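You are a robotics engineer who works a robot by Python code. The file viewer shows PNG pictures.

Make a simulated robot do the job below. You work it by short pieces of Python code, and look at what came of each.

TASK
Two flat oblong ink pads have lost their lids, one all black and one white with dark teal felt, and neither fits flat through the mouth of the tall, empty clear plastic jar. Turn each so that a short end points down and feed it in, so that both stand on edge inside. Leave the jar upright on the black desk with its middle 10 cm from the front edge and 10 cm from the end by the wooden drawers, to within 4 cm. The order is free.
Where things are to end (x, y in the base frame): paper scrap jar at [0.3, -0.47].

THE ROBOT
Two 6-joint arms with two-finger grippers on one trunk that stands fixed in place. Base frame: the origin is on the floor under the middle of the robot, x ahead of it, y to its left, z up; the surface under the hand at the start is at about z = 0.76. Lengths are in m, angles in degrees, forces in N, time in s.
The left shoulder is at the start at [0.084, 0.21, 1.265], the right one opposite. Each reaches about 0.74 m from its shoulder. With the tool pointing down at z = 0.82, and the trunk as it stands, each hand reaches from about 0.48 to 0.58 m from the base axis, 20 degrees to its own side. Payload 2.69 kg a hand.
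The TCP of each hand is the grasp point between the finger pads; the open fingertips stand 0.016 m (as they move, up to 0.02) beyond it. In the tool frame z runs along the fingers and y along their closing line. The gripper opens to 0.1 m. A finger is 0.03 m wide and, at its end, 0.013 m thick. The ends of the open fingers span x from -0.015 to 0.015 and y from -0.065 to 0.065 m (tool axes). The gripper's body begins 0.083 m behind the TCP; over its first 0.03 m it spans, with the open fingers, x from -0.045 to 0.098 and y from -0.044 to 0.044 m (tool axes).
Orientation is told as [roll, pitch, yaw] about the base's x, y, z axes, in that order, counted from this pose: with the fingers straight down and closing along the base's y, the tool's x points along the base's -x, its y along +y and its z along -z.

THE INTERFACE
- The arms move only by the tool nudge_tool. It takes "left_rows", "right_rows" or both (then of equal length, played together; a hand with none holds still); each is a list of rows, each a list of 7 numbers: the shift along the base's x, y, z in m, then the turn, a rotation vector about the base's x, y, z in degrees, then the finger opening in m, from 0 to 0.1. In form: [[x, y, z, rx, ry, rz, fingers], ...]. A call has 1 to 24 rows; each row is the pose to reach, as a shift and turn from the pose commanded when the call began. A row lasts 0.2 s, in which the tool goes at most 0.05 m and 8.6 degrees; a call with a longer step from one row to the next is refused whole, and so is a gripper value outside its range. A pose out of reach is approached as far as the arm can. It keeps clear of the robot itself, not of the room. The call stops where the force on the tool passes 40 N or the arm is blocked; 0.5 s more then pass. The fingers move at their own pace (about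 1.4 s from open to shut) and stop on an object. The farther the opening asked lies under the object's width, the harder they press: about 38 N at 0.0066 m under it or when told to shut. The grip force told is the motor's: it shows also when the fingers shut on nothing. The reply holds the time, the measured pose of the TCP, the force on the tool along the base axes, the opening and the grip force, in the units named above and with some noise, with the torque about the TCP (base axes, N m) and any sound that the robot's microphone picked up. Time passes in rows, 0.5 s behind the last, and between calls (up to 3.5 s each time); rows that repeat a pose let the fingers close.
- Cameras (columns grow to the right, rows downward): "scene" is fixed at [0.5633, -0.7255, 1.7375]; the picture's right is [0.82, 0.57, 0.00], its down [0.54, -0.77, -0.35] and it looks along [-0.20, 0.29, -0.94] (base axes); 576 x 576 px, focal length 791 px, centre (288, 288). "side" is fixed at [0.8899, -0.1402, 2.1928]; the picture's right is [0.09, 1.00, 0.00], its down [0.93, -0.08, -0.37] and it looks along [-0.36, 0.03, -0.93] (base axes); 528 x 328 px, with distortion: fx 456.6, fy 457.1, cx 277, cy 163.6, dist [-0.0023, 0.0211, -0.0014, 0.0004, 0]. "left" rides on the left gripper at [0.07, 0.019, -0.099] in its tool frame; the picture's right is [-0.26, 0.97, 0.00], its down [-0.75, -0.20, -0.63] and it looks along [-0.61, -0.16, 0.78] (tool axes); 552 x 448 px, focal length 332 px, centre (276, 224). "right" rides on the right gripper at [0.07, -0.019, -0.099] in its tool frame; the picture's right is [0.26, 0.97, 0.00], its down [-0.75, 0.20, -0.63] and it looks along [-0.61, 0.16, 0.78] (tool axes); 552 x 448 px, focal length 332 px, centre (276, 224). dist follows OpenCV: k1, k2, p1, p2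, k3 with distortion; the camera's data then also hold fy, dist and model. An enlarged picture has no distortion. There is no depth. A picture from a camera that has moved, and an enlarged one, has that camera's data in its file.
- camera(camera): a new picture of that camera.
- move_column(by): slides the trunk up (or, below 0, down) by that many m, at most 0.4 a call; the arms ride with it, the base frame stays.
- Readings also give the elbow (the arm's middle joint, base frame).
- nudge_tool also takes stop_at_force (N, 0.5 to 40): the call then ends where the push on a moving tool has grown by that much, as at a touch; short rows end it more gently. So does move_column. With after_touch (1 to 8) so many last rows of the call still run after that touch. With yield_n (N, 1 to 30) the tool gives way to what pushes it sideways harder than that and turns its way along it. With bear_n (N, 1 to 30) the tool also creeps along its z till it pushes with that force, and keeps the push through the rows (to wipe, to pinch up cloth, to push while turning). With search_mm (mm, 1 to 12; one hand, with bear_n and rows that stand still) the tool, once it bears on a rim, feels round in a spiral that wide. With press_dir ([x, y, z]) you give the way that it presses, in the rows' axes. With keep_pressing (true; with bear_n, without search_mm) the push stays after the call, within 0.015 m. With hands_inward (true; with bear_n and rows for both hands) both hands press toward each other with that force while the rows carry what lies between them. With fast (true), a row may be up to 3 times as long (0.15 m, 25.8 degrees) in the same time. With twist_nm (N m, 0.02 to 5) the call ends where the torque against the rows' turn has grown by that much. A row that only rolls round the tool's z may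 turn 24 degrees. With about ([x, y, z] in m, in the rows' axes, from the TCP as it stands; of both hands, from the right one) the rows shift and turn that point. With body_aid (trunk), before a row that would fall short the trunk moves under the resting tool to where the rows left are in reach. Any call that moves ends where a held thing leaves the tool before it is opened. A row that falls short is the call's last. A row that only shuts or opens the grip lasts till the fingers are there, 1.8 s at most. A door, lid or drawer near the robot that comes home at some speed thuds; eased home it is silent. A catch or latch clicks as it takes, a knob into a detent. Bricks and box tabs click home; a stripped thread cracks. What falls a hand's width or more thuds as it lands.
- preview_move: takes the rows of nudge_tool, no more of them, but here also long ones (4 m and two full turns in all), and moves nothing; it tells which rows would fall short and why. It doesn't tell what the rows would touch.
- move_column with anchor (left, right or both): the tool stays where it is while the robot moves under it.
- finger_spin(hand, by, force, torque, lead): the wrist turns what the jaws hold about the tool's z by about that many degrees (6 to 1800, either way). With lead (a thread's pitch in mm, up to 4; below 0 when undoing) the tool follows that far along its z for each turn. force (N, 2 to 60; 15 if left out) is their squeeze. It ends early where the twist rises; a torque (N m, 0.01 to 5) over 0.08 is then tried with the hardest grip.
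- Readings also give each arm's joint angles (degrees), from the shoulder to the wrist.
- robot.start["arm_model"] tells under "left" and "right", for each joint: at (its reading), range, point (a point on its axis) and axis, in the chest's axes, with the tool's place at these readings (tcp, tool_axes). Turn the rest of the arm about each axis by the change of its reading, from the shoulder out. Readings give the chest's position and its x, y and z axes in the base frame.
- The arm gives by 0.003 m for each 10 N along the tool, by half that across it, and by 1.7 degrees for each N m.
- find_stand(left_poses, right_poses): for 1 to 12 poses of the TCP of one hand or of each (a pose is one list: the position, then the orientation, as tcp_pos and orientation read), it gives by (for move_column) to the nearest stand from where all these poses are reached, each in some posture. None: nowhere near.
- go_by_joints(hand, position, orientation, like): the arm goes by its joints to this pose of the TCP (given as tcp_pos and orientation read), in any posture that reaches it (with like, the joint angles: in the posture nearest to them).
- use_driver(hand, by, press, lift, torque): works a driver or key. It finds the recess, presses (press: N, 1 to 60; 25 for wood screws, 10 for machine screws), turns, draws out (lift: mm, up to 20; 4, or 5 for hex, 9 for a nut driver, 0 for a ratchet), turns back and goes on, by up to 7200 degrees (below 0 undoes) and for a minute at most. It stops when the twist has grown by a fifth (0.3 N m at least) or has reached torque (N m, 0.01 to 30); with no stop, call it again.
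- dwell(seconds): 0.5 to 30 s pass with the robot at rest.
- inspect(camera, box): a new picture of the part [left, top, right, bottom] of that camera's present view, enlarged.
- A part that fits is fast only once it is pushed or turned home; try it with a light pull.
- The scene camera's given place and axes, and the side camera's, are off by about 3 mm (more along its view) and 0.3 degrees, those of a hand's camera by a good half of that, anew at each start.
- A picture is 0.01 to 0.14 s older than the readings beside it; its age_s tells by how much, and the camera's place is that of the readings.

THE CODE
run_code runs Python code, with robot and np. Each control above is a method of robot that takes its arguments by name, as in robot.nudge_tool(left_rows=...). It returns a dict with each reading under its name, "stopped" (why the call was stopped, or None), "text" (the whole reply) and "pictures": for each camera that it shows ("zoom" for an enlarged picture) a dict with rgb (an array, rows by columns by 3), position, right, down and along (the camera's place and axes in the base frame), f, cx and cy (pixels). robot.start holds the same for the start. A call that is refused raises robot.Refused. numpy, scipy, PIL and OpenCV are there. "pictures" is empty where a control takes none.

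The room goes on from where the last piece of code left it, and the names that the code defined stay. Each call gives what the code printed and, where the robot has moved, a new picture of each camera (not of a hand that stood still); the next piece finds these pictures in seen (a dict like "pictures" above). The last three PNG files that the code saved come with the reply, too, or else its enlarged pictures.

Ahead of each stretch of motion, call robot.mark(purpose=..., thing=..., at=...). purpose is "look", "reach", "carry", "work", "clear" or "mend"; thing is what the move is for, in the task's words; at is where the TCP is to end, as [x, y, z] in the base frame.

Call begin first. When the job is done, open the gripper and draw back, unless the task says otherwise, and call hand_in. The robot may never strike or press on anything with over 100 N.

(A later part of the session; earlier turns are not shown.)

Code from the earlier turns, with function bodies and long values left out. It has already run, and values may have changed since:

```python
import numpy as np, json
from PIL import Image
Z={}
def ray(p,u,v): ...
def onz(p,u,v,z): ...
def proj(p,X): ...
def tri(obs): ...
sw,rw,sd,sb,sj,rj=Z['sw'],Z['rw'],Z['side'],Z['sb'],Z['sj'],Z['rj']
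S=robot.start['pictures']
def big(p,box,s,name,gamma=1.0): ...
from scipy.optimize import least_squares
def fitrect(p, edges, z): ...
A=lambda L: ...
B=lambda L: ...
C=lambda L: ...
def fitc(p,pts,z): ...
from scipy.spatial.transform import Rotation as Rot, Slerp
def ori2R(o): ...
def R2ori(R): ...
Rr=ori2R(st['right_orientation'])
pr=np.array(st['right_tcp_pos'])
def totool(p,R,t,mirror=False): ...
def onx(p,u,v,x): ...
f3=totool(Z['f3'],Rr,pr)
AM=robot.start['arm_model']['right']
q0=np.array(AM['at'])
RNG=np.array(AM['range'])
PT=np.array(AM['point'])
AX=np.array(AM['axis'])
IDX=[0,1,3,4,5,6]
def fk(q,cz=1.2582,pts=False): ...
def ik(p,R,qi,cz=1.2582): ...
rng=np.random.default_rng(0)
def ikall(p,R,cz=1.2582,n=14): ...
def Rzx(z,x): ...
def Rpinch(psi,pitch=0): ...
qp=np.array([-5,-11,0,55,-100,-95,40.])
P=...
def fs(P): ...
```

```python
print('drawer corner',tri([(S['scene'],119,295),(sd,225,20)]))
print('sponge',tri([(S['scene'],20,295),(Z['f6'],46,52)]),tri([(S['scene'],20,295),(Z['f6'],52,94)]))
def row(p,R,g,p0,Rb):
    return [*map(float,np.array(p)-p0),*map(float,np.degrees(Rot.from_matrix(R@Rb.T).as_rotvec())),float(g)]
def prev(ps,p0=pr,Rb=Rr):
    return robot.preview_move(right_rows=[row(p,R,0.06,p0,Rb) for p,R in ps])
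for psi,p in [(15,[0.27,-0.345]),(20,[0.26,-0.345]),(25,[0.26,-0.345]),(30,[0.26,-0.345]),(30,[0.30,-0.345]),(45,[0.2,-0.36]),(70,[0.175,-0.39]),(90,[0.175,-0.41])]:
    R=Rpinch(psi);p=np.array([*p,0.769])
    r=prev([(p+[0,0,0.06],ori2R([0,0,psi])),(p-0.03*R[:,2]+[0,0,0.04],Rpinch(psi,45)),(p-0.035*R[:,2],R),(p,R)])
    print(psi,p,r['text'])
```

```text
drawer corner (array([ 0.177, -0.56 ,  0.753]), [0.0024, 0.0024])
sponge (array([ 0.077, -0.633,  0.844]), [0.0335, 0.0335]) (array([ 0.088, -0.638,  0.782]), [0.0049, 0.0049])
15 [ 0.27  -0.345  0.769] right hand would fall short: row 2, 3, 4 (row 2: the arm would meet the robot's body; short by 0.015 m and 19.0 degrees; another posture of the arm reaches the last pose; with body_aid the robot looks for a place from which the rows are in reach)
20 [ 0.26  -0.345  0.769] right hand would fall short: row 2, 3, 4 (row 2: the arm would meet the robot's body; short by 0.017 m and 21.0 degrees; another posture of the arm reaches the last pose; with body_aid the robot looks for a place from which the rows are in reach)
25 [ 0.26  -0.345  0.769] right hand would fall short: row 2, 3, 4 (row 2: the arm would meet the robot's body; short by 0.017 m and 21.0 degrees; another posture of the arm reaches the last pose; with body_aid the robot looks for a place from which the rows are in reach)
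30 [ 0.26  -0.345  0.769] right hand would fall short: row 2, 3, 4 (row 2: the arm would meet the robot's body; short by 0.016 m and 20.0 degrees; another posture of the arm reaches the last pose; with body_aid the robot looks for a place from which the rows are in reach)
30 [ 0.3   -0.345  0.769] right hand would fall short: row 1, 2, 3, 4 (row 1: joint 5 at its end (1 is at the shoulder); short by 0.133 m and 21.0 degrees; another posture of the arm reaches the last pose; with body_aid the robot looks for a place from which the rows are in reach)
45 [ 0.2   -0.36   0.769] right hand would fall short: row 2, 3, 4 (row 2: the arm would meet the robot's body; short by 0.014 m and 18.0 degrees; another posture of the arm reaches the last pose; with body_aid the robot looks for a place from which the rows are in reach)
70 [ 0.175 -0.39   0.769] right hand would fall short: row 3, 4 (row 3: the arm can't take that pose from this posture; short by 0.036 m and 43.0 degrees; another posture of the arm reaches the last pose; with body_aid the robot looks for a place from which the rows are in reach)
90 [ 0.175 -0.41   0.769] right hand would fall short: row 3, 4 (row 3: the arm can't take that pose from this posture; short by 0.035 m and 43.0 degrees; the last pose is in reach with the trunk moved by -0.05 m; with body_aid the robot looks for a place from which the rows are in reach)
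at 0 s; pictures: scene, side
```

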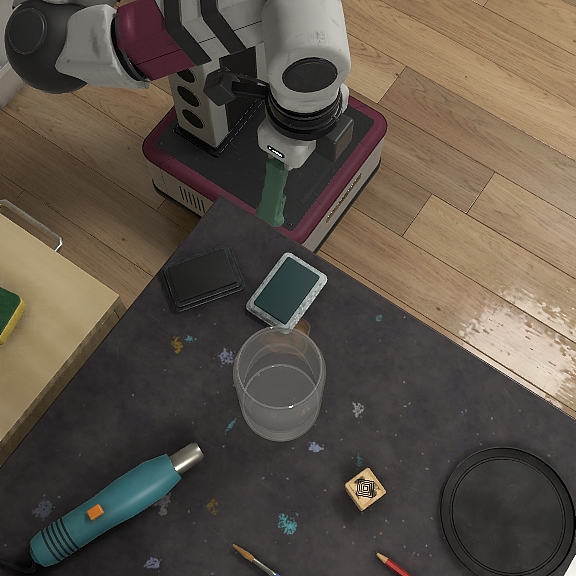

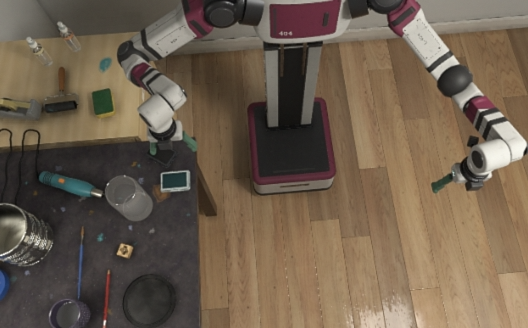

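```python
def interp(pa,Ra,pb,Rb_,n):
    s=Slerp([0,1],Rot.from_matrix([Ra,Rb_]))
    return [(np.array(pa)+(np.array(pb)-pa)*t,s(t).as_matrix()) for t in np.linspace(0,1,n+1)[1:]]
def qpath(ps,q,cz=1.2582):
    Q=[]
    for p,R in ps:
        q,e=ik(np.array(p),R,q,cz);Q.append(np.r_[q[IDX],e])
    return np.array(Q)
import re
for psi,p in [(0,[0.36,-0.345]),(30,[0.30,-0.345]),(45,[0.36,-0.345]),(45,[0.25,-0.345]),(60,[0.19,-0.36]),(90,[0.175,-0.42])]:
    R=Rpinch(psi);p=np.array([*p,0.80])
    a=(np.array([0.33,-0.44,0.82]),ori2R([0,0,psi]))
    ps=interp(pr,Rr,*a,4)+interp(*a,p,R,18)
    t=prev(ps)['text'];print(psi,p,t)
    Q=qpath(ps,q0)
    m=re.search(r'\(row (\d+)',t)
    if m:
        k=int(m.group(1));print(np.round(Q[max(0,k-2):k+1]))
    print('end',np.round(Q[-1]))
```

```text
0 [ 0.36  -0.345  0.8  ] right hand would fall short: row 22 (row 22: joint 3 at its end (1 is at the shoulder); short by 0.006 m and 5.0 degrees; the last pose is in reach with the trunk moved by -0.1 m; with body_aid the robot looks for a place from which the rows are in reach)
[[ 27.  -6.   2. -80. -93.  63.   1.]
 [ 26.  -6.   2. -83. -95.  64.  13.]]
end [ 26.  -6.   2. -83. -95.  64.  13.]
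30 [ 0.3   -0.345  0.8  ] every row is in reach
end [ -12.   -4.   49. -120.  -72.   56.    0.]
45 [ 0.36  -0.345  0.8  ] every row is in reach
end [  -9.    2.   49. -129.  -60.   61.    0.]
45 [ 0.25  -0.345  0.8  ] every row is in reach
end [ -27.    1.   60. -136.  -62.   69.    0.]
60 [ 0.19 -0.36  0.8 ] every row is in reach
end [ -37.   11.   61. -151.  -62.   89.    0.]
90 [ 0.175 -0.42   0.8  ] right hand would fall short: row 17, 18, 19, 20, 21, 22 (row 17: the arm can't take that pose from this posture; short by 0.011 m and 6.0 degrees; another posture of the arm reaches the last pose; with body_aid the robot looks for a place from which the rows are in reach)
[[ -45.   38.  106.   99.   -2. -154.    4.]
 [ -46.   35.  108.   92.   -0. -150.   20.]
 [ -47.   32.  109.   85.    1. -146.   36.]]
end [-28.  18.  40.   0.  78. -72.   0.]
at 0 s; pictures: scene, side
```

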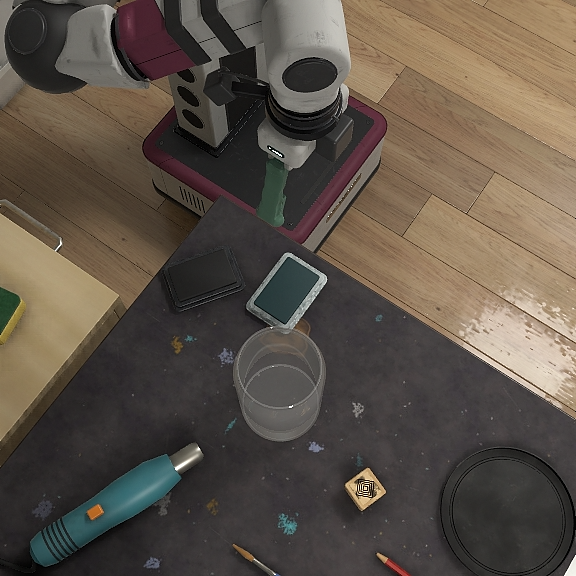

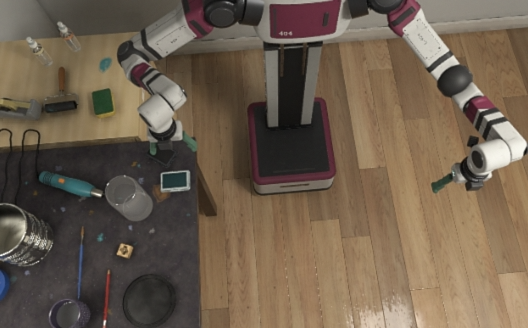

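```python
for dz in (0,0.03,0.06):
  for psi in (0,10,20,30):
    for x in (0.26,0.31,0.36):
        R=Rpinch(psi);p=np.array([x,-0.36,0.769+dz])
        a=(np.array([0.33,-0.44,0.80+dz]),ori2R([0,0,psi]))
        ps=interp(pr,Rr,*a,3)+interp(*a,p,R,9)+[(p+[0,0.008*k,0],R) for k in range(1,13)]
        t=prev(ps)['text']
        Q=qpath(ps,q0)
        m=re.search(r'\(row (\d+): ([^;]*)',t)
        if m:
            k=int(m.group(1));print(dz,psi,x,k,m.group(2)[:30],np.round(ps[k-1][0],3),np.round(Q[k-1],1))
        else: print(dz,psi,x,'ok',np.round(Q[-1],1))
```

```text
0 0 0.26 16 joint 3 at its end (1 is at th [ 0.26  -0.328  0.769] [ 14.9  -9.2   2.  -86.  -99.   74.4   3.9]
0 0 0.31 12 joint 3 at its end (1 is at th [ 0.31  -0.36   0.769] [ 19.8  -5.1   2.  -84.7 -93.3  69.6  14.3]
0 0 0.36 12 joint 3 at its end (1 is at th [ 0.36  -0.36   0.769] [ 24.5  -4.3   2.  -83.7 -89.7  65.2  30.3]
0 10 0.26 20 the arm would meet the robot's [ 0.26  -0.296  0.769] [ 11.1 -11.6   2.  -97.  -99.8  76.1   0. ]
0 10 0.31 13 joint 3 at its end (1 is at th [ 0.31  -0.352  0.769] [ 16.2  -5.    2.  -95.1 -91.8  72.2   4.8]
0 10 0.36 12 joint 3 at its end (1 is at th [ 0.36  -0.36   0.769] [ 21.1  -3.4   2.  -93.6 -87.2  67.8  18.4]
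0 20 0.26 22 the arm would meet the robot's [ 0.26  -0.28   0.769] [  -0.5  -11.9   18.1 -112.9  -94.5   69.4    0. ]
0 20 0.31 21 the arm would meet the robot's [ 0.31  -0.288  0.769] [  13.1  -10.3    2.  -106.   -94.9   73.4    3. ]
0 20 0.36 12 joint 3 at its end (1 is at th [ 0.36  -0.36   0.769] [  17.8   -1.9    2.  -104.   -84.8   71.3    7.7]
0 30 0.26 24 the arm would meet the robot's [ 0.26  -0.264  0.769] [  -7.9  -11.6   26.3 -125.5  -88.7   68.4    0. ]
0 30 0.31 ok [   5.1  -10.7   11.9 -119.4  -91.3   70.3    0. ]
0 30 0.36 20 joint 3 at its end (1 is at th [ 0.36  -0.296  0.769] [  15.2   -6.6    2.  -114.6  -87.7   72.5    3.7]
0.03 0 0.26 18 the arm would meet the robot's [ 0.26  -0.312  0.799] [   3.1  -11.7   28.9  -94.9 -100.7   57.8    0. ]
0.03 0 0.31 18 the arm would meet the robot's [ 0.31  -0.312  0.799] [  21.8  -10.4    2.   -84.  -101.5   68.4    0.7]
0.03 0 0.36 12 joint 3 at its end (1 is at th [ 0.36  -0.36   0.799] [ 26.1  -4.3   2.  -82.9 -93.7  63.7  12.3]
0.03 10 0.26 18 the arm would meet the robot's [ 0.26  -0.312  0.799] [  -5.4  -11.5   38.1 -106.8  -92.5   55.5    0. ]
0.03 10 0.31 20 the arm would meet the robot's [ 0.31  -0.296  0.799] [   8.4  -11.7   21.6 -100.8  -96.9   59.     0. ]
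0.03 10 0.36 17 joint 3 at its end (1 is at th [ 0.36  -0.32   0.799] [ 23.1  -7.9   2.  -92.9 -94.6  65.7   3.8]
0.03 20 0.26 19 the arm would meet the robot's [ 0.26  -0.304  0.799] [ -12.5  -11.3   44.7 -117.5  -84.5   56.2    0. ]
0.03 20 0.31 21 the arm would meet the robot's [ 0.31  -0.288  0.799] [  -1.   -11.7   33.2 -113.4  -88.5   55.9    0. ]
0.03 20 0.36 22 the arm would meet the robot's [ 0.36  -0.28   0.799] [  15.3  -10.9   11.5 -105.9  -93.    62.1    0. ]
0.03 30 0.26 21 the arm would meet the robot's [ 0.26  -0.288  0.799] [ -18.4  -11.1   49.7 -128.   -77.4   59.1    0. ]
0.03 30 0.31 23 the arm would meet the robot's [ 0.31  -0.272  0.799] [  -8.1  -11.9   40.8 -124.6  -80.6   56.5    0. ]
0.03 30 0.36 24 the arm would meet the robot's [ 0.36  -0.264  0.799] [   4.3  -11.2   27.4 -119.4  -84.3   57.1    0. ]
0.06 0 0.26 16 the arm would meet the robot's [ 0.26  -0.328  0.829] [ -4.5 -11.5  47.9 -99.5 -96.7  45.7   0. ]
0.06 0 0.31 18 the arm would meet the robot's [ 0.31  -0.312  0.829] [   8.1  -11.4   33.4  -94.4 -100.9   48.6    0. ]
0.06 0 0.36 21 joint 3 at its end (1 is at th [ 0.36  -0.288  0.829] [  28.9  -12.1    2.   -82.1 -103.6   62.2    3.6]
0.06 10 0.26 16 the arm would meet the robot's [ 0.26  -0.328  0.829] [ -11.9  -11.5   54.7 -108.9  -87.    45.9    0. ]
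0.06 10 0.31 18 the arm would meet the robot's [ 0.31  -0.312  0.829] [  -0.8  -11.6   43.8 -105.5  -91.2   45.7    0. ]
0.06 10 0.36 20 the arm would meet the robot's [ 0.36  -0.296  0.829] [ 13.4 -11.2  26.  -99.4 -95.9  50.2   0. ]
0.06 20 0.26 17 the arm would meet the robot's [ 0.26  -0.32   0.829] [ -18.6  -11.4   60.1 -118.2  -77.8   48.4    0. ]
0.06 20 0.31 19 the arm would meet the robot's [ 0.31  -0.304  0.829] [  -8.4  -11.9   51.5 -115.4  -81.5   46.1    0. ]
0.06 20 0.36 21 the arm would meet the robot's [ 0.36  -0.288  0.829] [   3.7  -11.8   38.5 -111.2  -86.2   46.7    0. ]
0.06 30 0.26 18 the arm would meet the robot's [ 0.26  -0.312  0.829] [ -24.5  -10.2   64.8 -127.   -69.2   52.8    0. ]
0.06 30 0.31 20 the arm would meet the robot's [ 0.31  -0.296  0.829] [ -15.1  -11.2   58.1 -124.5  -71.8   48.8    0. ]
0.06 30 0.36 22 the arm would meet the robot's [ 0.36  -0.28   0.829] [  -4.2  -11.5   48.  -121.   -75.7   46.9    0. ]
at 0 s; pictures: scene, side
```

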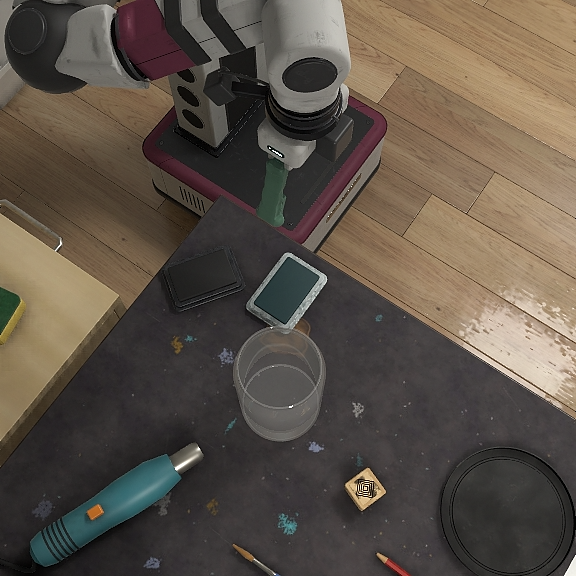

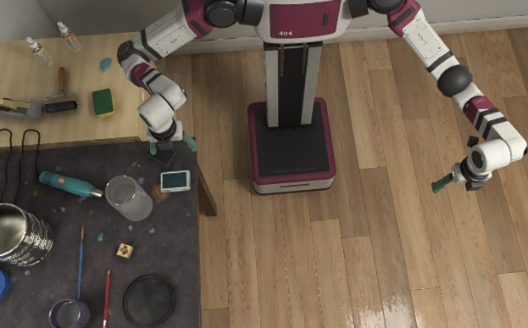

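```python
f5=totool(Z['f5'],Rr,pr)
print('box',tri([(f3,460,312),(f5,182,224)]),tri([(f3,508,262),(f5,250,219)]),tri([(f3,470,222),(f5,176,180)]))
from scipy.interpolate import PchipInterpolator, CubicSpline
from scipy.spatial.transform import RotationSpline
def path(W,n=None,vmax=0.04,wmax=7.8,ease=0.25):
    """W: list of (p,R,g); a flowing path through them, eased at both ends"""
    P=np.array([w[0] for w in W],float);Rs=Rot.from_matrix([w[1] for w in W]);G=np.array([w[2] for w in W])
    d=[max(np.linalg.norm(P[i+1]-P[i])/vmax,np.degrees((Rs[i+1]*Rs[i].inv()).magnitude())/wmax,0.3) for i in range(len(W)-1)]
    s=np.r_[0,np.cumsum(d)]
    fp=PchipInterpolator(s,P);fr=Slerp(s,Rs);fg=PchipInterpolator(s,G)
    N=n or max(2,int(np.ceil(s[-1]/(1-ease))))
    while True:
        t=np.linspace(0,1,N+1);a=ease
        u=np.where(t<a,t*t/(2*a),np.where(t>1-a,1-a-(1-t)**2/(2*a),t-a/2))/(1-a)
        ss=np.clip(u*s[-1],0,s[-1]);p=fp(ss);r=fr(ss)
        if np.linalg.norm(np.diff(p,axis=0),axis=1).max()<0.049 and np.degrees((r[1:]*r[:-1].inv()).magnitude()).max()<8.45:break
        N+=1
    return [(p[i],r[i].as_matrix(),float(np.clip(fg(ss[i]),0,0.1))) for i in range(1,N+1)]
def boxpts(x,y,z,n=5):
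    return np.array([[a,b,c] for a in np.linspace(*x,n) for b in np.linspace(*y,n) for c in np.linspace(*z,n)])
def handpts(g):
    L=[boxpts((-.03,.03),(-.047,.047),(-.125,-.083)),boxpts((-.075,-.03),(-.022,.022),(-.14,-.1)),boxpts((.05,.1),(-.044,.005),(-.13,-.083)),boxpts((-.045,.045),(-.045,.045),(-.24,-.125))]
    F=[]
    for s in(1,-1):
        for t in np.linspace(0,1,8):
            yi=(g/2)*(1-t)+0.02*t;yo=(g/2+.016)*(1-t)+.044*t;z=.02*(1-t)-.07*t;w=.015 if t<.3 else .011
            F+=[[a,s*b,z] for a in(-w,0,w) for b in(yi,yo)]
    return np.vstack(L),np.array(F)
JC=np.array([0.434,-0.556]);JH=0.932
def sdbox(X,c,h,yaw=0):
    q=np.abs((X-c)@Rot.from_euler('z',yaw,degrees=True).as_matrix())-h
    return (np.linalg.norm(np.maximum(q,0),axis=1)+np.minimum(q.max(1),0)).min()
def sdjar(X):
    r=np.linalg.norm(X[:,:2]-JC,axis=1);z=X[:,2]
    rm=np.interp(z,[0.905,0.92],[0.049,0.044])
    return (np.hypot(r-rm,np.maximum(z-JH,0))-0.0012).min()
def check(ps,q,cz,obs=[],held=None):
    Q=qpath([(p,R) for p,R,g in ps],np.array(q,float),cz)
    for (p,R,g),qq in zip(ps,Q):
        b,f=handpts(g);X=np.vstack([b,f])@R.T+p
        o=[sdbox(X,np.array([.8,-.767,.745]),np.array([.6,.4,.015])),sdjar(X)]+[sdbox(X,*ob) for ob in obs]
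        if held is not None:
            H=held@R.T+p;o+=[sdbox(H,np.array([.8,-.767,.745]),np.array([.6,.4,.015])),sdjar(H)]+[sdbox(H,*ob) for ob in obs]
        print(np.round(p,3),round(g,3),np.round(qq).astype(int),'mm',np.round(np.array(o)*1000).astype(int))
    q=np.zeros(7);q[IDX]=Q[-1][:6];return q
PH=np.array([.0488,.0345,.0085])
blk=(np.array([0.256,-0.481,.7685]),PH,55.7);wht=(np.array([0.3585,-0.435,.7685]),PH,90)
cz=1.2182
ps=path([(pr-[0,0,.04],Rr,.1),([0.3585,-0.435,0.83],ori2R([0,0,-90]),.09),([0.3585,-0.435,0.795],ori2R([0,0,-90]),.09)])
q=check(ps,q0,cz,[blk,wht]);print()
c=np.array([0.335,-0.383,0.782]);w2=(np.array([*c[:2],.7685]),PH,100)
ps=path([([0.3585,-0.435,0.785],ori2R([0,0,-90]),.069),(c,ori2R([0,0,-80]),.069)])
q=check(ps,q,cz,[blk]);print()
Rp=Rpinch(10);pp=np.array([*c[:2],.769])-Rp[:,2]*0.044
sl=Slerp([0,1],Rot.from_matrix([ori2R([0,0,-80]),Rp]))
ps=path([(c,sl(0).as_matrix(),.085),(c+[0,0.005,.03],sl(0.04).as_matrix(),.085),(pp+[0,-0.01,0.06],sl(.45).as_matrix(),.08),(pp+[0,0.012,0.025],sl(.8).as_matrix(),.07),(pp+[0,0.008,0],Rp,.06)])
q=check(ps,q,cz,[blk,w2])
```

```text
box (array([-0.047, -0.016, -0.089]), [0.0008, 0.0008]) (array([-0.042,  0.015, -0.072]), [0.0017, 0.0017]) (array([-0.042, -0.01 , -0.126]), [0.0016, 0.0016])
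[ 0.347 -0.39   0.971] 0.1 [   7   64  130   74 -112   41    0] mm [191  81 175 174]
[ 0.348 -0.392  0.971] 0.099 [   7   64  129   74 -111   43    0] mm [191  80 175 174]
[ 0.349 -0.396  0.97 ] 0.098 [   7   64  128   73 -111   47    0] mm [190  79 173 173]
[ 0.35  -0.402  0.967] 0.097 [   7   64  127   73 -110   52    0] mm [187  79 170 170]
[ 0.352 -0.408  0.961] 0.096 [   6   64  125   72 -110   57    0] mm [181  80 165 165]
[ 0.353 -0.414  0.954] 0.095 [   6   63  124   70 -109   63    0] mm [174  82 157 157]
[ 0.354 -0.418  0.944] 0.094 [   5   61  122   67 -109   68    0] mm [164  86 147 147]
[ 0.355 -0.423  0.933] 0.093 [   5   59  120   64 -109   73    0] mm [153  87 136 136]
[ 0.356 -0.427  0.92 ] 0.092 [   5   56  118   61 -109   78    0] mm [140  88 123 123]
[ 0.357 -0.43   0.905] 0.091 [   4   53  115   57 -109   82    0] mm [125  77 108 108]
[ 0.358 -0.432  0.888] 0.091 [   4   50  113   54 -108   87    0] mm [108  60  91  91]
[ 0.358 -0.434  0.87 ] 0.09 [   4   47  110   50 -107   91    0] mm [90 43 73 73]
[ 0.358 -0.435  0.851] 0.09 [   4   44  106   46 -105   95    0] mm [71 28 54 54]
[ 0.358 -0.435  0.833] 0.09 [   4   41  103   42 -103   99    0] mm [53 25 36 38]
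[ 0.358 -0.435  0.816] 0.09 [   4   39  100   39 -101   97    0] mm [36 24 19 21]
[ 0.358 -0.435  0.8  ] 0.09 [  4  37  97  37 -99  95   0] mm [20 20  3 11]
[ 0.358 -0.435  0.795] 0.09 [  4  36  96  36 -98  94   0] mm [15 20  0 10]

[ 0.347 -0.409  0.784] 0.069 [   1   31  100   31 -100   90    0] mm [ 4 44 18]
[ 0.335 -0.383  0.782] 0.069 [  -1   26  105   27 -102   86    0] mm [ 2 71 31]

[ 0.335 -0.382  0.786] 0.085 [   0   26  105   27 -104   86    0] mm [ 6 72 25  5]
[ 0.335 -0.38   0.8  ] 0.085 [   0   26  108   26 -108   87    0] mm [19 75 26  8]
[ 0.335 -0.378  0.813] 0.085 [   2   25  110   23 -113   85    0] mm [29 83 33 14]
[ 0.335 -0.374  0.816] 0.085 [   3   21  109   15 -115   79    4] mm [31 93 39 14]
[ 0.334 -0.37   0.82 ] 0.085 [   4   15  106    3 -115   70   13] mm [ 32 105  46  14]
[ 0.332 -0.365  0.824] 0.084 [   6    9  103  -12 -115   61   15] mm [ 33 119  55  14]
[ 0.33  -0.361  0.827] 0.083 [   7    4   99  -23 -115   53   11] mm [ 33 132  64   9]
[ 0.329 -0.357  0.828] 0.082 [   9    1   96  -32 -115   47    3] mm [ 33 147  71   4]
[ 0.328 -0.353  0.829] 0.081 [   9   -2   92  -40 -113   42    0] mm [ 33 158  77   1]
[ 0.327 -0.349  0.829] 0.08 [   8   -5   88  -49 -109   39    0] mm [ 33 159  82   3]
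[ 0.327 -0.344  0.826] 0.078 [   7   -8   83  -57 -104   37    0] mm [ 32 160  86  -2]
[ 0.327 -0.338  0.82 ] 0.077 [   6  -10   78  -64 -100   37    0] mm [ 31 162  89  -2]
[ 0.327 -0.334  0.813] 0.075 [  5 -12  71 -71 -97  38   0] mm [ 30 165  90  -4]
[ 0.327 -0.33   0.804] 0.073 [  5 -12  64 -78 -94  41   0] mm [ 29 168  92  -8]
[ 0.327 -0.328  0.796] 0.071 [  4 -12  58 -83 -92  43   0] mm [ 28 170  93  -1]
[ 0.327 -0.328  0.789] 0.068 [  4 -11  51 -89 -91  45   0] mm [ 26 172  93   3]
[ 0.327 -0.328  0.782] 0.065 [  5 -10  44 -93 -91  48   0] mm [ 22 173  93   8]
[ 0.327 -0.329  0.776] 0.063 [  5  -9  38 -96 -91  50   0] mm [ 18 174  93  13]
[ 0.327 -0.331  0.772] 0.061 [  6  -9  34 -99 -92  51   0] mm [ 16 175  93  17]
[ 0.327 -0.331  0.77 ] 0.06 [   7   -8   31 -100  -92   53    0] mm [ 14 175  93  19]
[ 0.327 -0.332  0.769] 0.06 [   7   -8   30 -100  -92   53    0] mm [ 13 175  92  20]
at 0 s; pictures: none, as the robot has not moved
```

```python
AXn=AX/np.maximum(np.linalg.norm(AX,axis=1,keepdims=True),1e-9)
def fkv(Q,cz):
    n=len(Q);R=np.tile(np.eye(3),(n,1,1));t=np.zeros((n,3))
    for k,i in enumerate(IDX):
        Ri=Rot.from_rotvec(np.radians(Q[:,k]-q0[i])[:,None]*AXn[i]).as_matrix()
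        t=np.einsum('nij,nj->ni',R,PT[i]-Ri@PT[i])+t;R=R@Ri
    return R@np.array(AM['tcp'])+t+[0,0,cz],R@np.array(AM['tool_axes']).T
def sdboxv(X,c,h,yaw=0):
    q=np.abs((X-c)@Rot.from_euler('z',yaw,degrees=True).as_matrix())-h
    return (np.linalg.norm(np.maximum(q,0),axis=-1)+np.minimum(q.max(-1),0))
def sdjarv(X):
    r=np.linalg.norm(X[...,:2]-JC,axis=-1);z=X[...,2]
    rm=np.interp(z,[0.905,0.92],[0.049,0.044])
    return np.hypot(r-rm,np.maximum(z-JH,0))-0.0012
DESK=(np.array([.8,-.767,.74]),np.array([.6,.4,.02]),0)
def optpath(pa,Ra,qa,pb,Rb_,qb,G,cz,obs,need,held=None,needh=None,Qinit=None):
    N=len(G)-1
    qa,e1=ik(np.array(pa),Ra,np.array(qa,float),cz);qb,e2=ik(np.array(pb),Rb_,np.array(qb,float),cz)
    t=np.linspace(0,1,N+1)[:,None];Q=qa[IDX]*(1-t)+qb[IDX]*t
    if Qinit is not None:Q[1:-1]=Qinit[1:-1]
    HP=np.array([np.vstack([handpts(g)[0][::3],handpts(g)[1]]) for g in G])
    lo=RNG[IDX,0]+3;hi=RNG[IDX,1]-3;lo[1]=-9.3;lo[4]=-113
    def res(x,info=False):
        Q2=Q.copy();Q2[1:-1]=x.reshape(-1,6);p,R=fkv(Q2,cz)
        X=np.einsum('nij,nkj->nki',R,HP)+p[:,None]
        v=np.diff(p,axis=0)*1000;w=np.degrees(Rot.from_matrix(R[1:]@R[:-1].transpose(0,2,1)).as_rotvec())
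        z3=np.zeros((1,3));dq=np.diff(Q2,axis=0)
        cl=np.array([sdboxv(X,*o).min(1) for o in obs]+[sdjarv(X).min(1)])
        r=[v.ravel()*.25,w.ravel()*.5,np.diff(np.vstack([z3,v,z3]),axis=0).ravel()*.6,np.diff(np.vstack([z3,w,z3]),axis=0).ravel()*1.2,np.diff(dq,axis=0).ravel()*.5,
           np.maximum(np.linalg.norm(w,axis=1)-8.1,0)*30,np.maximum(lo-Q2,0).ravel()*10,np.maximum(Q2-hi,0).ravel()*10,(np.maximum(need-cl,0)*4000).ravel()]
        if held is not None:
            H=np.einsum('nij,kj->nki',R,held)+p[:,None]
            ch=np.array([sdboxv(H,*o).min(1) for o in obs]+[sdjarv(H).min(1)]);r.append((np.maximum(needh-ch,0)*4000).ravel())
        if info:return p,R,w
        return np.concatenate(r)
    r=least_squares(res,Q[1:-1].ravel(),max_nfev=60)
    p,R,w=res(r.x,True);print('ik err',round(e1,2),round(e2,2),'cost',round(r.cost),'wmax',np.linalg.norm(w,axis=1).max().round(2),'turn',np.linalg.norm(w,axis=1).sum().round(),'len',np.linalg.norm(np.diff(p,axis=0),axis=1).sum().round(3))
    return [(p[i],R[i],float(G[i])) for i in range(1,N+1)]
N=22
G=np.interp(np.arange(N+1),[0,6,16,N],[.088,.098,.09,.05])
need=np.array([np.interp(np.arange(N+1),[0,3,N-3,N],[.002,.012,.012,.008]),np.full(N+1,.012),np.interp(np.arange(N+1),[0,3,N-3,N],[.006,.013,.013,.01]),np.full(N+1,.02)])
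qv=np.array([-1,26,0,105,27,-102,86.])
ps=optpath(c,ori2R([0,0,-80]),qv,pp-Rp[:,2]*0.006,Rp,qp,G,cz,[DESK,blk,w2],need)
q=check(ps,qv,cz,[blk,w2])
```

```text
ik err 0.0 0.0 cost 208045 wmax 7.43 turn 134.0 len 0.395
[ 0.338 -0.396  0.778] 0.09 [   0   25  102   21 -102   85    0] mm [-4 65 14  6]
[ 0.336 -0.403  0.77 ] 0.091 [   1   23   99   16 -101   83    0] mm [-14  64   8   2]
[ 0.317 -0.423  0.76 ] 0.093 [   1   22   95   10 -101   82    0] mm [-15  62  -5  -6]
[ 0.297 -0.422  0.741] 0.095 [   0   19   90    4 -100   80    0] mm [-15  74  -2  -7]
[ 0.288 -0.43   0.736] 0.096 [   0   18   87   -1 -100   79    0] mm [-15  76  -6  -7]
[ 0.275 -0.437  0.731] 0.098 [  0  16  83  -7 -99  77   0] mm [-15  81  -4  -7]
[ 0.277 -0.449  0.74 ] 0.097 [  1  15  81 -13 -99  76   0] mm [-15  76  -8  -7]
[ 0.259 -0.45   0.733] 0.096 [  1  13  77 -19 -99  74   0] mm [-15  86  -4  -8]
[ 0.252 -0.449  0.731] 0.096 [  1  11  73 -24 -98  73   0] mm [-14  93  -1  -8]
[ 0.263 -0.458  0.745] 0.095 [  3  11  71 -31 -98  71   0] mm [-13  87  -5  -7]
[ 0.25  -0.456  0.743] 0.094 [  2   9  67 -37 -97  69   0] mm [-13  98  -3  -8]
[ 0.262 -0.461  0.759] 0.093 [  4   8  65 -43 -97  68   0] mm [-15  96   3  -8]
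[ 0.258 -0.455  0.757] 0.092 [  4   7  61 -48 -96  66   0] mm [-15 107   5  -7]
[ 0.261 -0.449  0.761] 0.092 [  4   5  57 -54 -96  65   0] mm [-14 110  10  -8]
[ 0.252 -0.438  0.755] 0.091 [  3   3  53 -59 -95  63   0] mm [-14 127  11  -7]
[ 0.266 -0.428  0.76 ] 0.09 [  4   1  50 -65 -94  62   0] mm [-15 125  15  -7]
[ 0.279 -0.422  0.771] 0.083 [  5   0  47 -72 -94  60   0] mm [-15 120  23  -7]
[ 0.278 -0.398  0.759] 0.077 [  5  -3  43 -77 -93  59   0] mm [ -6 142  12  10]
[ 0.299 -0.39   0.774] 0.07 [  6  -3  41 -83 -93  57   0] mm [-15 134  32   3]
[ 0.313 -0.377  0.779] 0.063 [  7  -4  38 -89 -93  56   0] mm [-14 139  50   3]
[ 0.318 -0.348  0.769] 0.057 [  6  -7  34 -95 -92  54   0] mm [  0 164  71  15]
[ 0.326 -0.334  0.769] 0.05 [   7   -8   30 -100  -92   53    0] mm [ 11 174  89  15]
at 0 s; pictures: none, as the robot has not moved
```

```python
def seedQ(W,q,cz,N):
    ps=path(W,n=N);Q=qpath([(W[0][0],W[0][1])]+[(p,R) for p,R,g in ps],np.array(q,float),cz)[:,:6]
    return np.array([np.interp(np.linspace(0,1,N+1),np.linspace(0,1,len(Q)),Q[:,k]) for k in range(6)]).T
W=[(c,sl(0).as_matrix(),.085),(c+[0,0.0,.03],sl(0.04).as_matrix(),.085),(pp+[0,-0.04,0.075],sl(.45).as_matrix(),.08),(pp+[0,0.02,0.04],sl(.8).as_matrix(),.07),(pp+[0,0.008,0],Rp,.06)]
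ps=optpath(c,ori2R([0,0,-80]),qv,pp-Rp[:,2]*0.006,Rp,qp,G,cz,[DESK,blk,w2],need,Qinit=seedQ(W,qv,cz,N))
q=check(ps,qv,cz,[blk,w2])
# preview (4 cm higher, as the trunk is not yet lowered)
up=np.array([0,0,.04])
print(prev([(np.array([0.3585,-0.435,0.83]),ori2R([0,0,-90])),(c+up,ori2R([0,0,-80]))]+[(p+up,R) for p,R,g in ps])['text'])
```

```text
ik err 0.0 0.0 cost 211 wmax 8.1 turn 124.0 len 0.144
[ 0.335 -0.381  0.787] 0.09 [   0   25  106   25 -105   86    0] mm [ 7 74 24  7]
[ 0.335 -0.378  0.794] 0.091 [   0   24  107   22 -107   85    0] mm [12 79 25 11]
[ 0.335 -0.373  0.8  ] 0.093 [   1   21  108   17 -110   82    0] mm [18 87 28 12]
[ 0.337 -0.367  0.803] 0.095 [   2   18  108   11 -112   78    0] mm [20 97 33 13]
[ 0.339 -0.36   0.805] 0.096 [   4   14  107    3 -113   72    0] mm [ 23 111  39  14]
[ 0.342 -0.353  0.808] 0.098 [   5    9  105   -6 -113   64    0] mm [ 28 126  46  17]
[ 0.345 -0.345  0.811] 0.097 [   7    4  101  -16 -113   55    0] mm [ 35 138  57  20]
[ 0.346 -0.338  0.815] 0.096 [   9    1   98  -24 -113   49    0] mm [ 42 151  69  23]
[ 0.347 -0.331  0.819] 0.096 [  10   -2   94  -31 -113   44    0] mm [ 48 163  80  24]
[ 0.347 -0.326  0.821] 0.095 [  11   -4   91  -37 -112   41    0] mm [ 53 164  88  24]
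[ 0.348 -0.322  0.821] 0.094 [  12   -6   86  -43 -111   37    0] mm [ 55 164  95  24]
[ 0.348 -0.32   0.818] 0.093 [  13   -8   80  -49 -109   35    0] mm [ 54 162 100  22]
[ 0.349 -0.32   0.813] 0.092 [  14   -9   73  -54 -107   33    0] mm [ 50 159 103  18]
[ 0.35  -0.322  0.805] 0.092 [  14   -9   64  -59 -104   34    0] mm [ 45 156 105  13]
[ 0.351 -0.326  0.797] 0.091 [  15   -9   56  -65 -101   36    0] mm [ 37 153 103  13]
[ 0.35 -0.33  0.79] 0.09 [ 15  -9  48 -71 -99  39   0] mm [ 30 153 102  13]
[ 0.347 -0.332  0.784] 0.083 [ 13  -9  42 -79 -96  43   0] mm [ 24 156 100  13]
[ 0.342 -0.333  0.779] 0.077 [ 12  -9  38 -85 -94  45   0] mm [ 20 160  98  13]
[ 0.337 -0.333  0.776] 0.07 [ 10  -9  35 -91 -93  48   0] mm [ 17 164  96  15]
[ 0.333 -0.334  0.773] 0.063 [  8  -8  33 -95 -92  50   0] mm [ 14 168  93  16]
[ 0.329 -0.334  0.77 ] 0.057 [  7  -8  31 -98 -92  52   0] mm [ 12 172  91  17]
[ 0.326 -0.334  0.769] 0.05 [   7   -8   30 -100  -92   53    0] mm [ 11 174  89  15]
every row is in reach
at 0 s; pictures: scene, side
```

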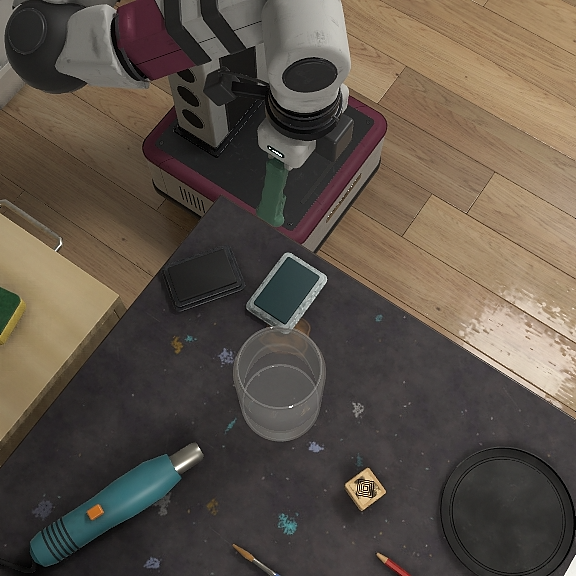

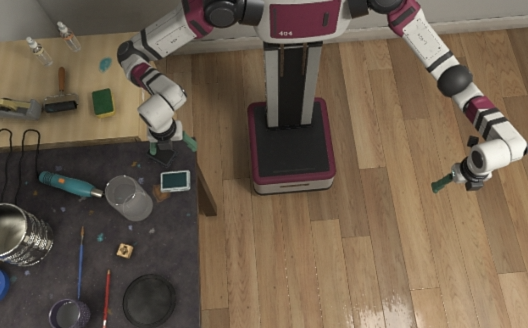

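```python
LOG=[]
def show(r):
    print('stopped',r['stopped'],'clock',r['clock'])
    print({k:r[k] for k in r if k.startswith('right_') or k=='chest position'})
    extra=[l for l in r['text'].split('\n') if not l.startswith(('left_','right_','clock','chest','trunk'))];print(extra)
def sync(r):
    global cp,cR
    cp=np.array(r['right_tcp_pos']);cR=ori2R(r['right_orientation'])
def go(ps,**kw):
    global cp,cR,last
    r=robot.nudge_tool(right_rows=[row(p,R,g,cp,cR) for p,R,g in ps],**kw)
    if r['stopped']: sync(r)
    else: cp=np.array(ps[-1][0],float);cR=ps[-1][1]
    last=r;LOG.append(r);show(r);print('cmd',np.round(cp,4),np.round(R2ori(cR),1));return r
np.set_printoptions(precision=4,suppress=True,linewidth=150)
robot.mark(purpose="reach",thing="white ink pad with dark teal felt",at=[0.3585,-0.424,0.782])
r=robot.move_column(by=-0.04);show(r);sync(r)
Rw=ori2R([0,0,-90])
ps=path([(cp,cR,.1),([0.3585,-0.424,0.83],Rw,.086),([0.3585,-0.424,0.797],Rw,.086)])
r=go(ps)
```

```text
stopped None clock 1.1
{'right_tcp_pos': [0.3475, -0.3889, 0.9725], 'right_orientation': [-0.1, 0.0, -0.1], 'right_wrist_force': [0.5, 0.1, -0.5], 'right_wrist_torque': [0.0, -0.01, 0.0], 'right_gripper_width': 0.1001, 'right_gripper_force': 0.0, 'right_joint angles': [7.2, 63.9, 0.0, 129.8, 73.9, -111.7, 40.5], 'right_elbow': [0.1245, -0.4697, 1.0971], 'chest position': [-0.0003, -0.0006, 1.2188]}
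[]
stopped None clock 4.9
{'right_tcp_pos': [0.357, -0.4231, 0.7961], 'right_orientation': [0.0, 0.0, -89.8], 'right_wrist_force': [0.2, 0.0, 0.5], 'right_wrist_torque': [-0.01, 0.03, 0.0], 'right_gripper_width': 0.0866, 'right_gripper_force': 0.0, 'right_joint angles': [3.5, 34.3, 0.0, 97.9, 34.8, -99.8, 95.5], 'right_elbow': [0.1151, -0.3757, 0.9848], 'chest position': [0.0001, -0.0004, 1.2188]}
["right joints allow a turn about the tool's z of: [70.0, -260.0]"]
cmd [ 0.3585 -0.424   0.797 ] [  0.   0. -90.]
at 5 s; pictures: scene, right, left, side
```

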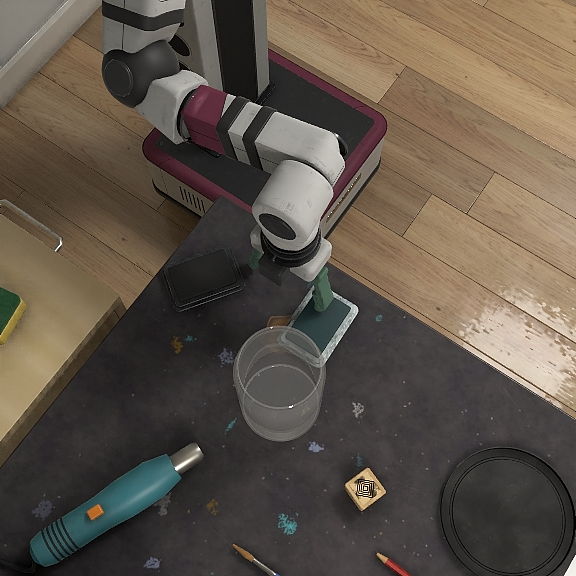

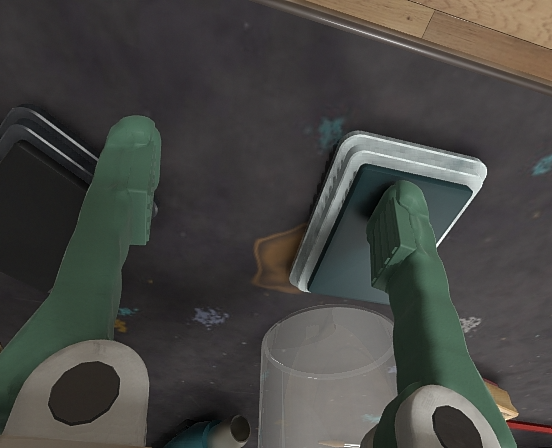

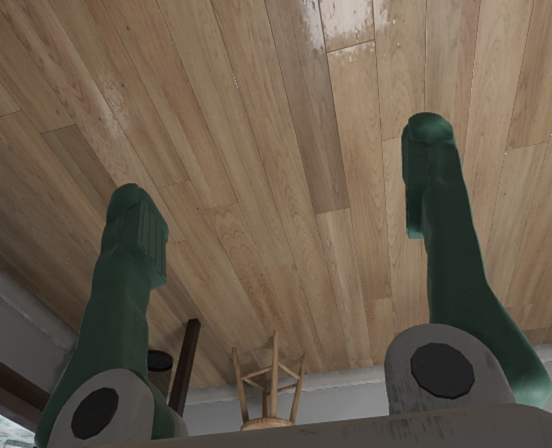

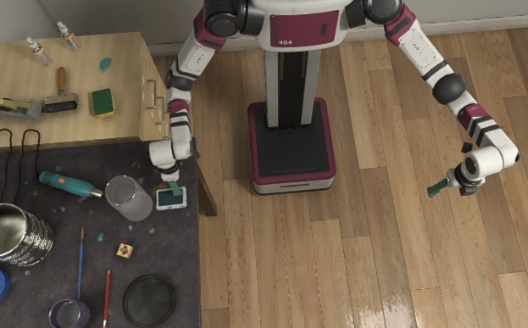

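```python
H1=seen['right'];print({a:b for a,b in H1.items() if a!='rgb'})
Z['a']=robot.inspect(camera="right",box=[270,110,510,310])['pictures']['zoom']
Z['b']=robot.inspect(camera="scene",box=[265,275,375,385])['pictures']['zoom']
Z['c']=robot.inspect(camera="side",box=[95,140,215,230])['pictures']['zoom']
```

```text
{'position': array([ 0.3379, -0.3528,  0.8957]), 'right': array([0.9657, 0.2595, 0.0024]), 'down': array([ 0.2   , -0.7498,  0.6307]), 'along': array([ 0.1655, -0.6087, -0.776 ]), 'f': 331.8, 'cx': 276.0, 'cy': 224.0, 'age_s': 0.112}
at 5 s; pictures: 123_zoom.png, 124_zoom.png, 125_zoom.png
```

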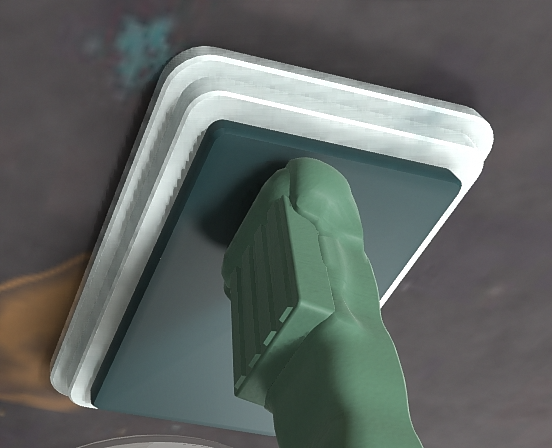

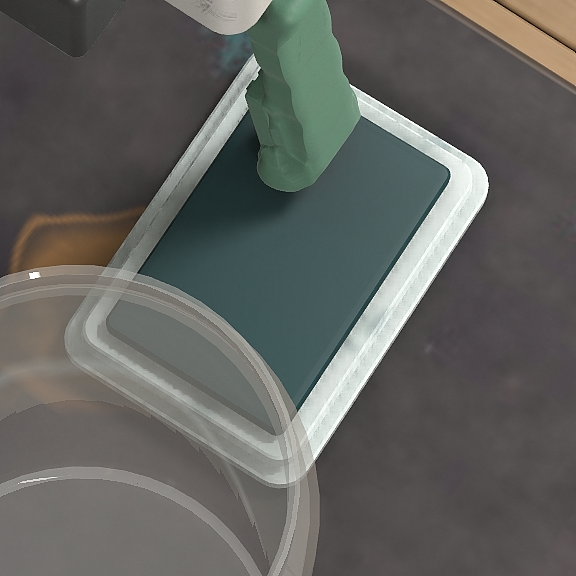

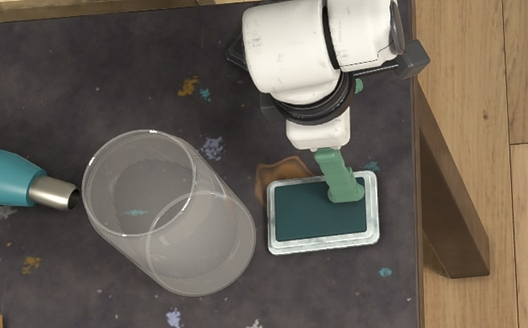

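```python
za,zb,zc=Z['a'],Z['b'],Z['c']
for z in (0.764,0.768,0.772):
    print(z,fitrect(zb,[[(75,316),(245,66)],[(320,450),(486,202)],[(85,370),(265,480)],[(360,89),(470,155)]],z))
print('jar side',fitc(zc,[(83,183),(140,130),(197,181),(140,235)],0.932))
# hand camera
for z in (0.764,0.766,0.768,0.77):
    a,b,c_,d=[onz(za,u,v,z) for u,v in [(220,48),(470,108),(160,82),(52,370)]]
    print(z,a,b,c_,d)
for z in (0.774,0.777,0.78):
    a,b,c_=[onz(za,u,v,z) for u,v in [(218,131),(462,181),(96,408)]]
    print('felt',z,a,b,c_,np.linalg.norm(a-b),np.linalg.norm(a-c_))
print('spots',tri([(H1,545,164),(rj,472,286)]),tri([(H1,255,240),(rj,284,34)]))
for z in (0.757,0.76,0.763):
    print('edge',z,onz(H1,283,0,z),onz(H1,551,86,z),onz(rw,462,446,z),onz(rw,471,446,z))
big(H1,(250,0,552,120),4,'a.png')
Z['d']=robot.inspect(camera="right",box=[0,90,220,300])['pictures']['zoom']
Image.fromarray(Z['d']['rgb']).save('b.png')
Z['e']=robot.inspect(camera="right",box=[230,280,430,448])['pictures']['zoom']
Image.fromarray(Z['e']['rgb']).save('c.png')
```

```text
0.764 (array([ 0.4163, -0.446 ]), np.float64(0.09847165740808705), np.float64(0.06887439943971668), np.float64(91.59575487843196))
0.768 (array([ 0.4169, -0.4472]), np.float64(0.09806704864626647), np.float64(0.06859140242096085), np.float64(91.59575487843195))
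0.772 (array([ 0.4175, -0.4483]), np.float64(0.097662439884446), np.float64(0.0683084054022049), np.float64(91.59575487843192))
jar side (array([ 0.4367, -0.5539,  0.0447]), np.float64(0.0005132450459248566))
0.764 [ 0.389  -0.3985  0.764 ] [ 0.4418 -0.3972  0.764 ] [ 0.3807 -0.4078  0.764 ] [ 0.3839 -0.4912  0.764 ]
0.766 [ 0.3882 -0.3978  0.766 ] [ 0.4402 -0.3965  0.766 ] [ 0.3801 -0.4069  0.766 ] [ 0.3832 -0.4891  0.766 ]
0.768 [ 0.3874 -0.3971  0.768 ] [ 0.4387 -0.3958  0.768 ] [ 0.3794 -0.4061  0.768 ] [ 0.3825 -0.487   0.768 ]
0.77 [ 0.3866 -0.3964  0.77  ] [ 0.4371 -0.3951  0.77  ] [ 0.3788 -0.4053  0.77  ] [ 0.3818 -0.4849  0.77  ]
felt 0.774 [ 0.3916 -0.41    0.774 ] [ 0.4424 -0.4079  0.774 ] [ 0.3953 -0.4915  0.774 ] 0.050833430833509864 0.08152541684855072
felt 0.777 [ 0.3903 -0.4086  0.777 ] [ 0.4398 -0.4066  0.777 ] [ 0.3938 -0.4881  0.777 ] 0.04958034708247834 0.07951575168383705
felt 0.78 [ 0.3889 -0.4072  0.78  ] [ 0.4372 -0.4052  0.78  ] [ 0.3924 -0.4846  0.78  ] 0.04832726333144688 0.07750608651912333
spots (array([ 0.4802, -0.3948,  0.7562]), [0.0011, 0.0011]) (array([ 0.3732, -0.5234,  0.7064]), [0.0065, 0.0065])
edge 0.757 [ 0.3438 -0.364   0.757 ] [ 0.456  -0.3637  0.757 ] [ 0.411  -0.3674  0.757 ] [ 0.4104 -0.3649  0.757 ]
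edge 0.76 [ 0.3436 -0.3638  0.76  ] [ 0.4535 -0.3635  0.76  ] [ 0.4099 -0.3677  0.76  ] [ 0.4092 -0.3652  0.76  ]
edge 0.763 [ 0.3435 -0.3635  0.763 ] [ 0.4509 -0.3633  0.763 ] [ 0.4088 -0.3681  0.763 ] [ 0.4081 -0.3656  0.763 ]
at 5 s; pictures: a.png, b.png, c.png
```

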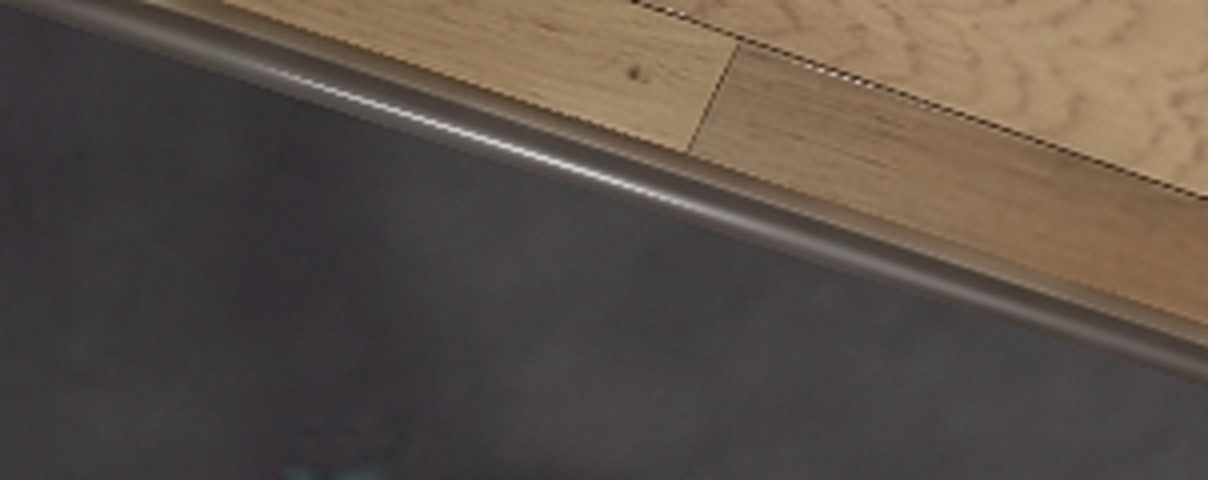

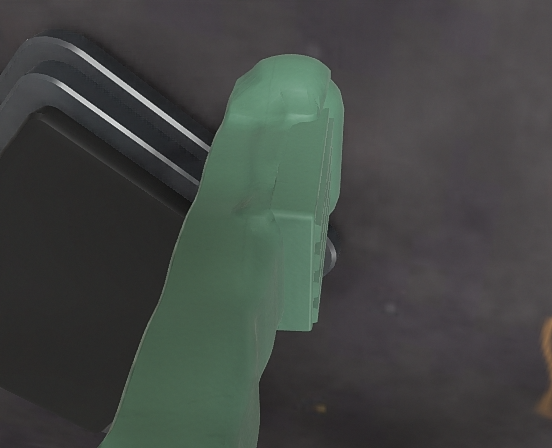

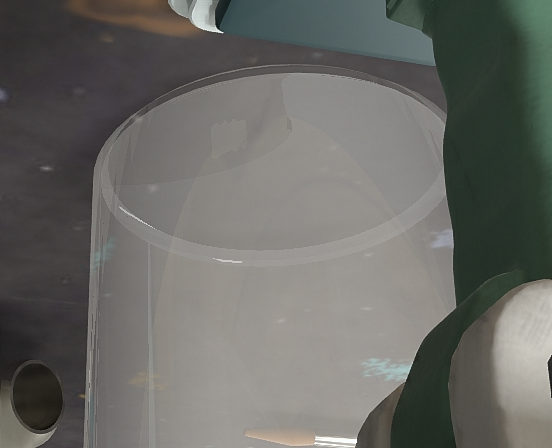

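```python
Rw=ori2R([0,0,-88.2]);gw=np.array([0.4165,-0.438,0.782])
robot.mark(purpose="reach",thing="white ink pad with dark teal felt",at=gw.tolist())
ps=path([(cp,cR,.086),(cp+[0.012,-0.003,.009],cR,.086),(gw+[-0.006,0.001,.024],Rw,.086),(gw+[0,0,.013],Rw,.086),(gw,Rw,.086)],vmax=0.016)
for p,R,g in ps:print(p)
r=go(ps)
```

```text
[ 0.3618 -0.4248  0.8005]
[ 0.3725 -0.4275  0.806 ]
[ 0.3888 -0.4318  0.806 ]
[ 0.4048 -0.4358  0.806 ]
[ 0.4153 -0.4378  0.8001]
[ 0.4165 -0.438   0.7867]
[ 0.4165 -0.438   0.782 ]
stopped None clock 6.7
{'right_tcp_pos': [0.4161, -0.4375, 0.7801], 'right_orientation': [-0.1, 0.2, -88.3], 'right_wrist_force': [-0.3, 0.6, -0.3], 'right_wrist_torque': [-0.03, 0.03, -0.02], 'right_gripper_width': 0.0866, 'right_gripper_force': 0.1, 'right_joint angles': [16.9, 31.6, 0.0, 75.4, 31.1, -93.8, 85.7], 'right_elbow': [0.1838, -0.3582, 0.9905], 'chest position': [0.0001, -0.0007, 1.2188]}
["right joints allow a turn about the tool's z of: [80.0, -250.0]"]
cmd [ 0.4165 -0.438   0.782 ] [  0.    0.  -88.2]
at 7 s; pictures: scene, right, side
```

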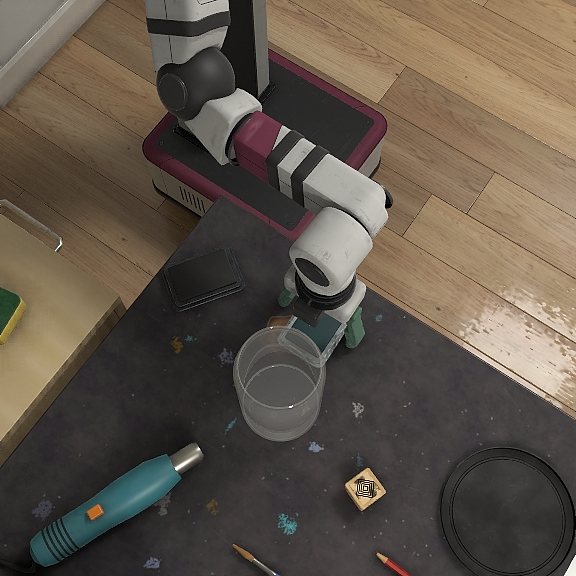

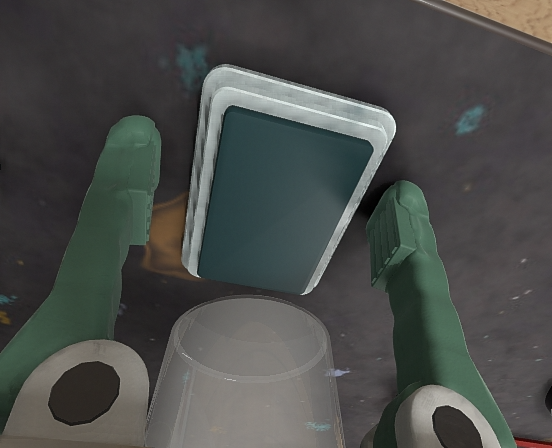

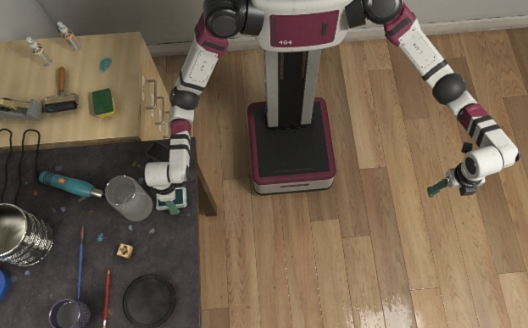

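```python
H2=seen['right']
print(tri([(H1,331,133),(H2,193,66)]),tri([(H1,545,164),(H2,469,120)]),tri([(H1,362,166),(H2,229,108)]),tri([(H1,473,191),(H2,373,147)]))
r=go([(cp,cR,0.056)])
```

```text
(array([ 0.3767, -0.4038,  0.7598]), [0.0006, 0.0006]) (array([ 0.479 , -0.3931,  0.7584]), [0.0003, 0.0003]) (array([ 0.3916, -0.4101,  0.7707]), [0.0005, 0.0005]) (array([ 0.4426, -0.4078,  0.7737]), [0.0003, 0.0003])
stopped None clock 7.8
{'right_tcp_pos': [0.4165, -0.4385, 0.7835], 'right_orientation': [0.6, 0.1, -88.2], 'right_wrist_force': [-0.8, 0.9, 7.1], 'right_mean force': [-0.52, 0.28, 3.34], 'right_wrist_torque': [0.0, -0.28, -0.03], 'right_gripper_width': 0.065, 'right_gripper_force': 30.3, 'right_joint angles': [16.7, 31.9, 0.0, 76.4, 31.5, -93.8, 86.1], 'right_elbow': [0.1834, -0.3591, 0.9952], 'chest position': [-0.0005, 0.0018, 1.2187]}
["right joints allow a turn about the tool's z of: [80.0, -250.0]"]
cmd [ 0.4165 -0.438   0.782 ] [  0.    0.  -88.2]
at 8 s; pictures: scene, right, side
```

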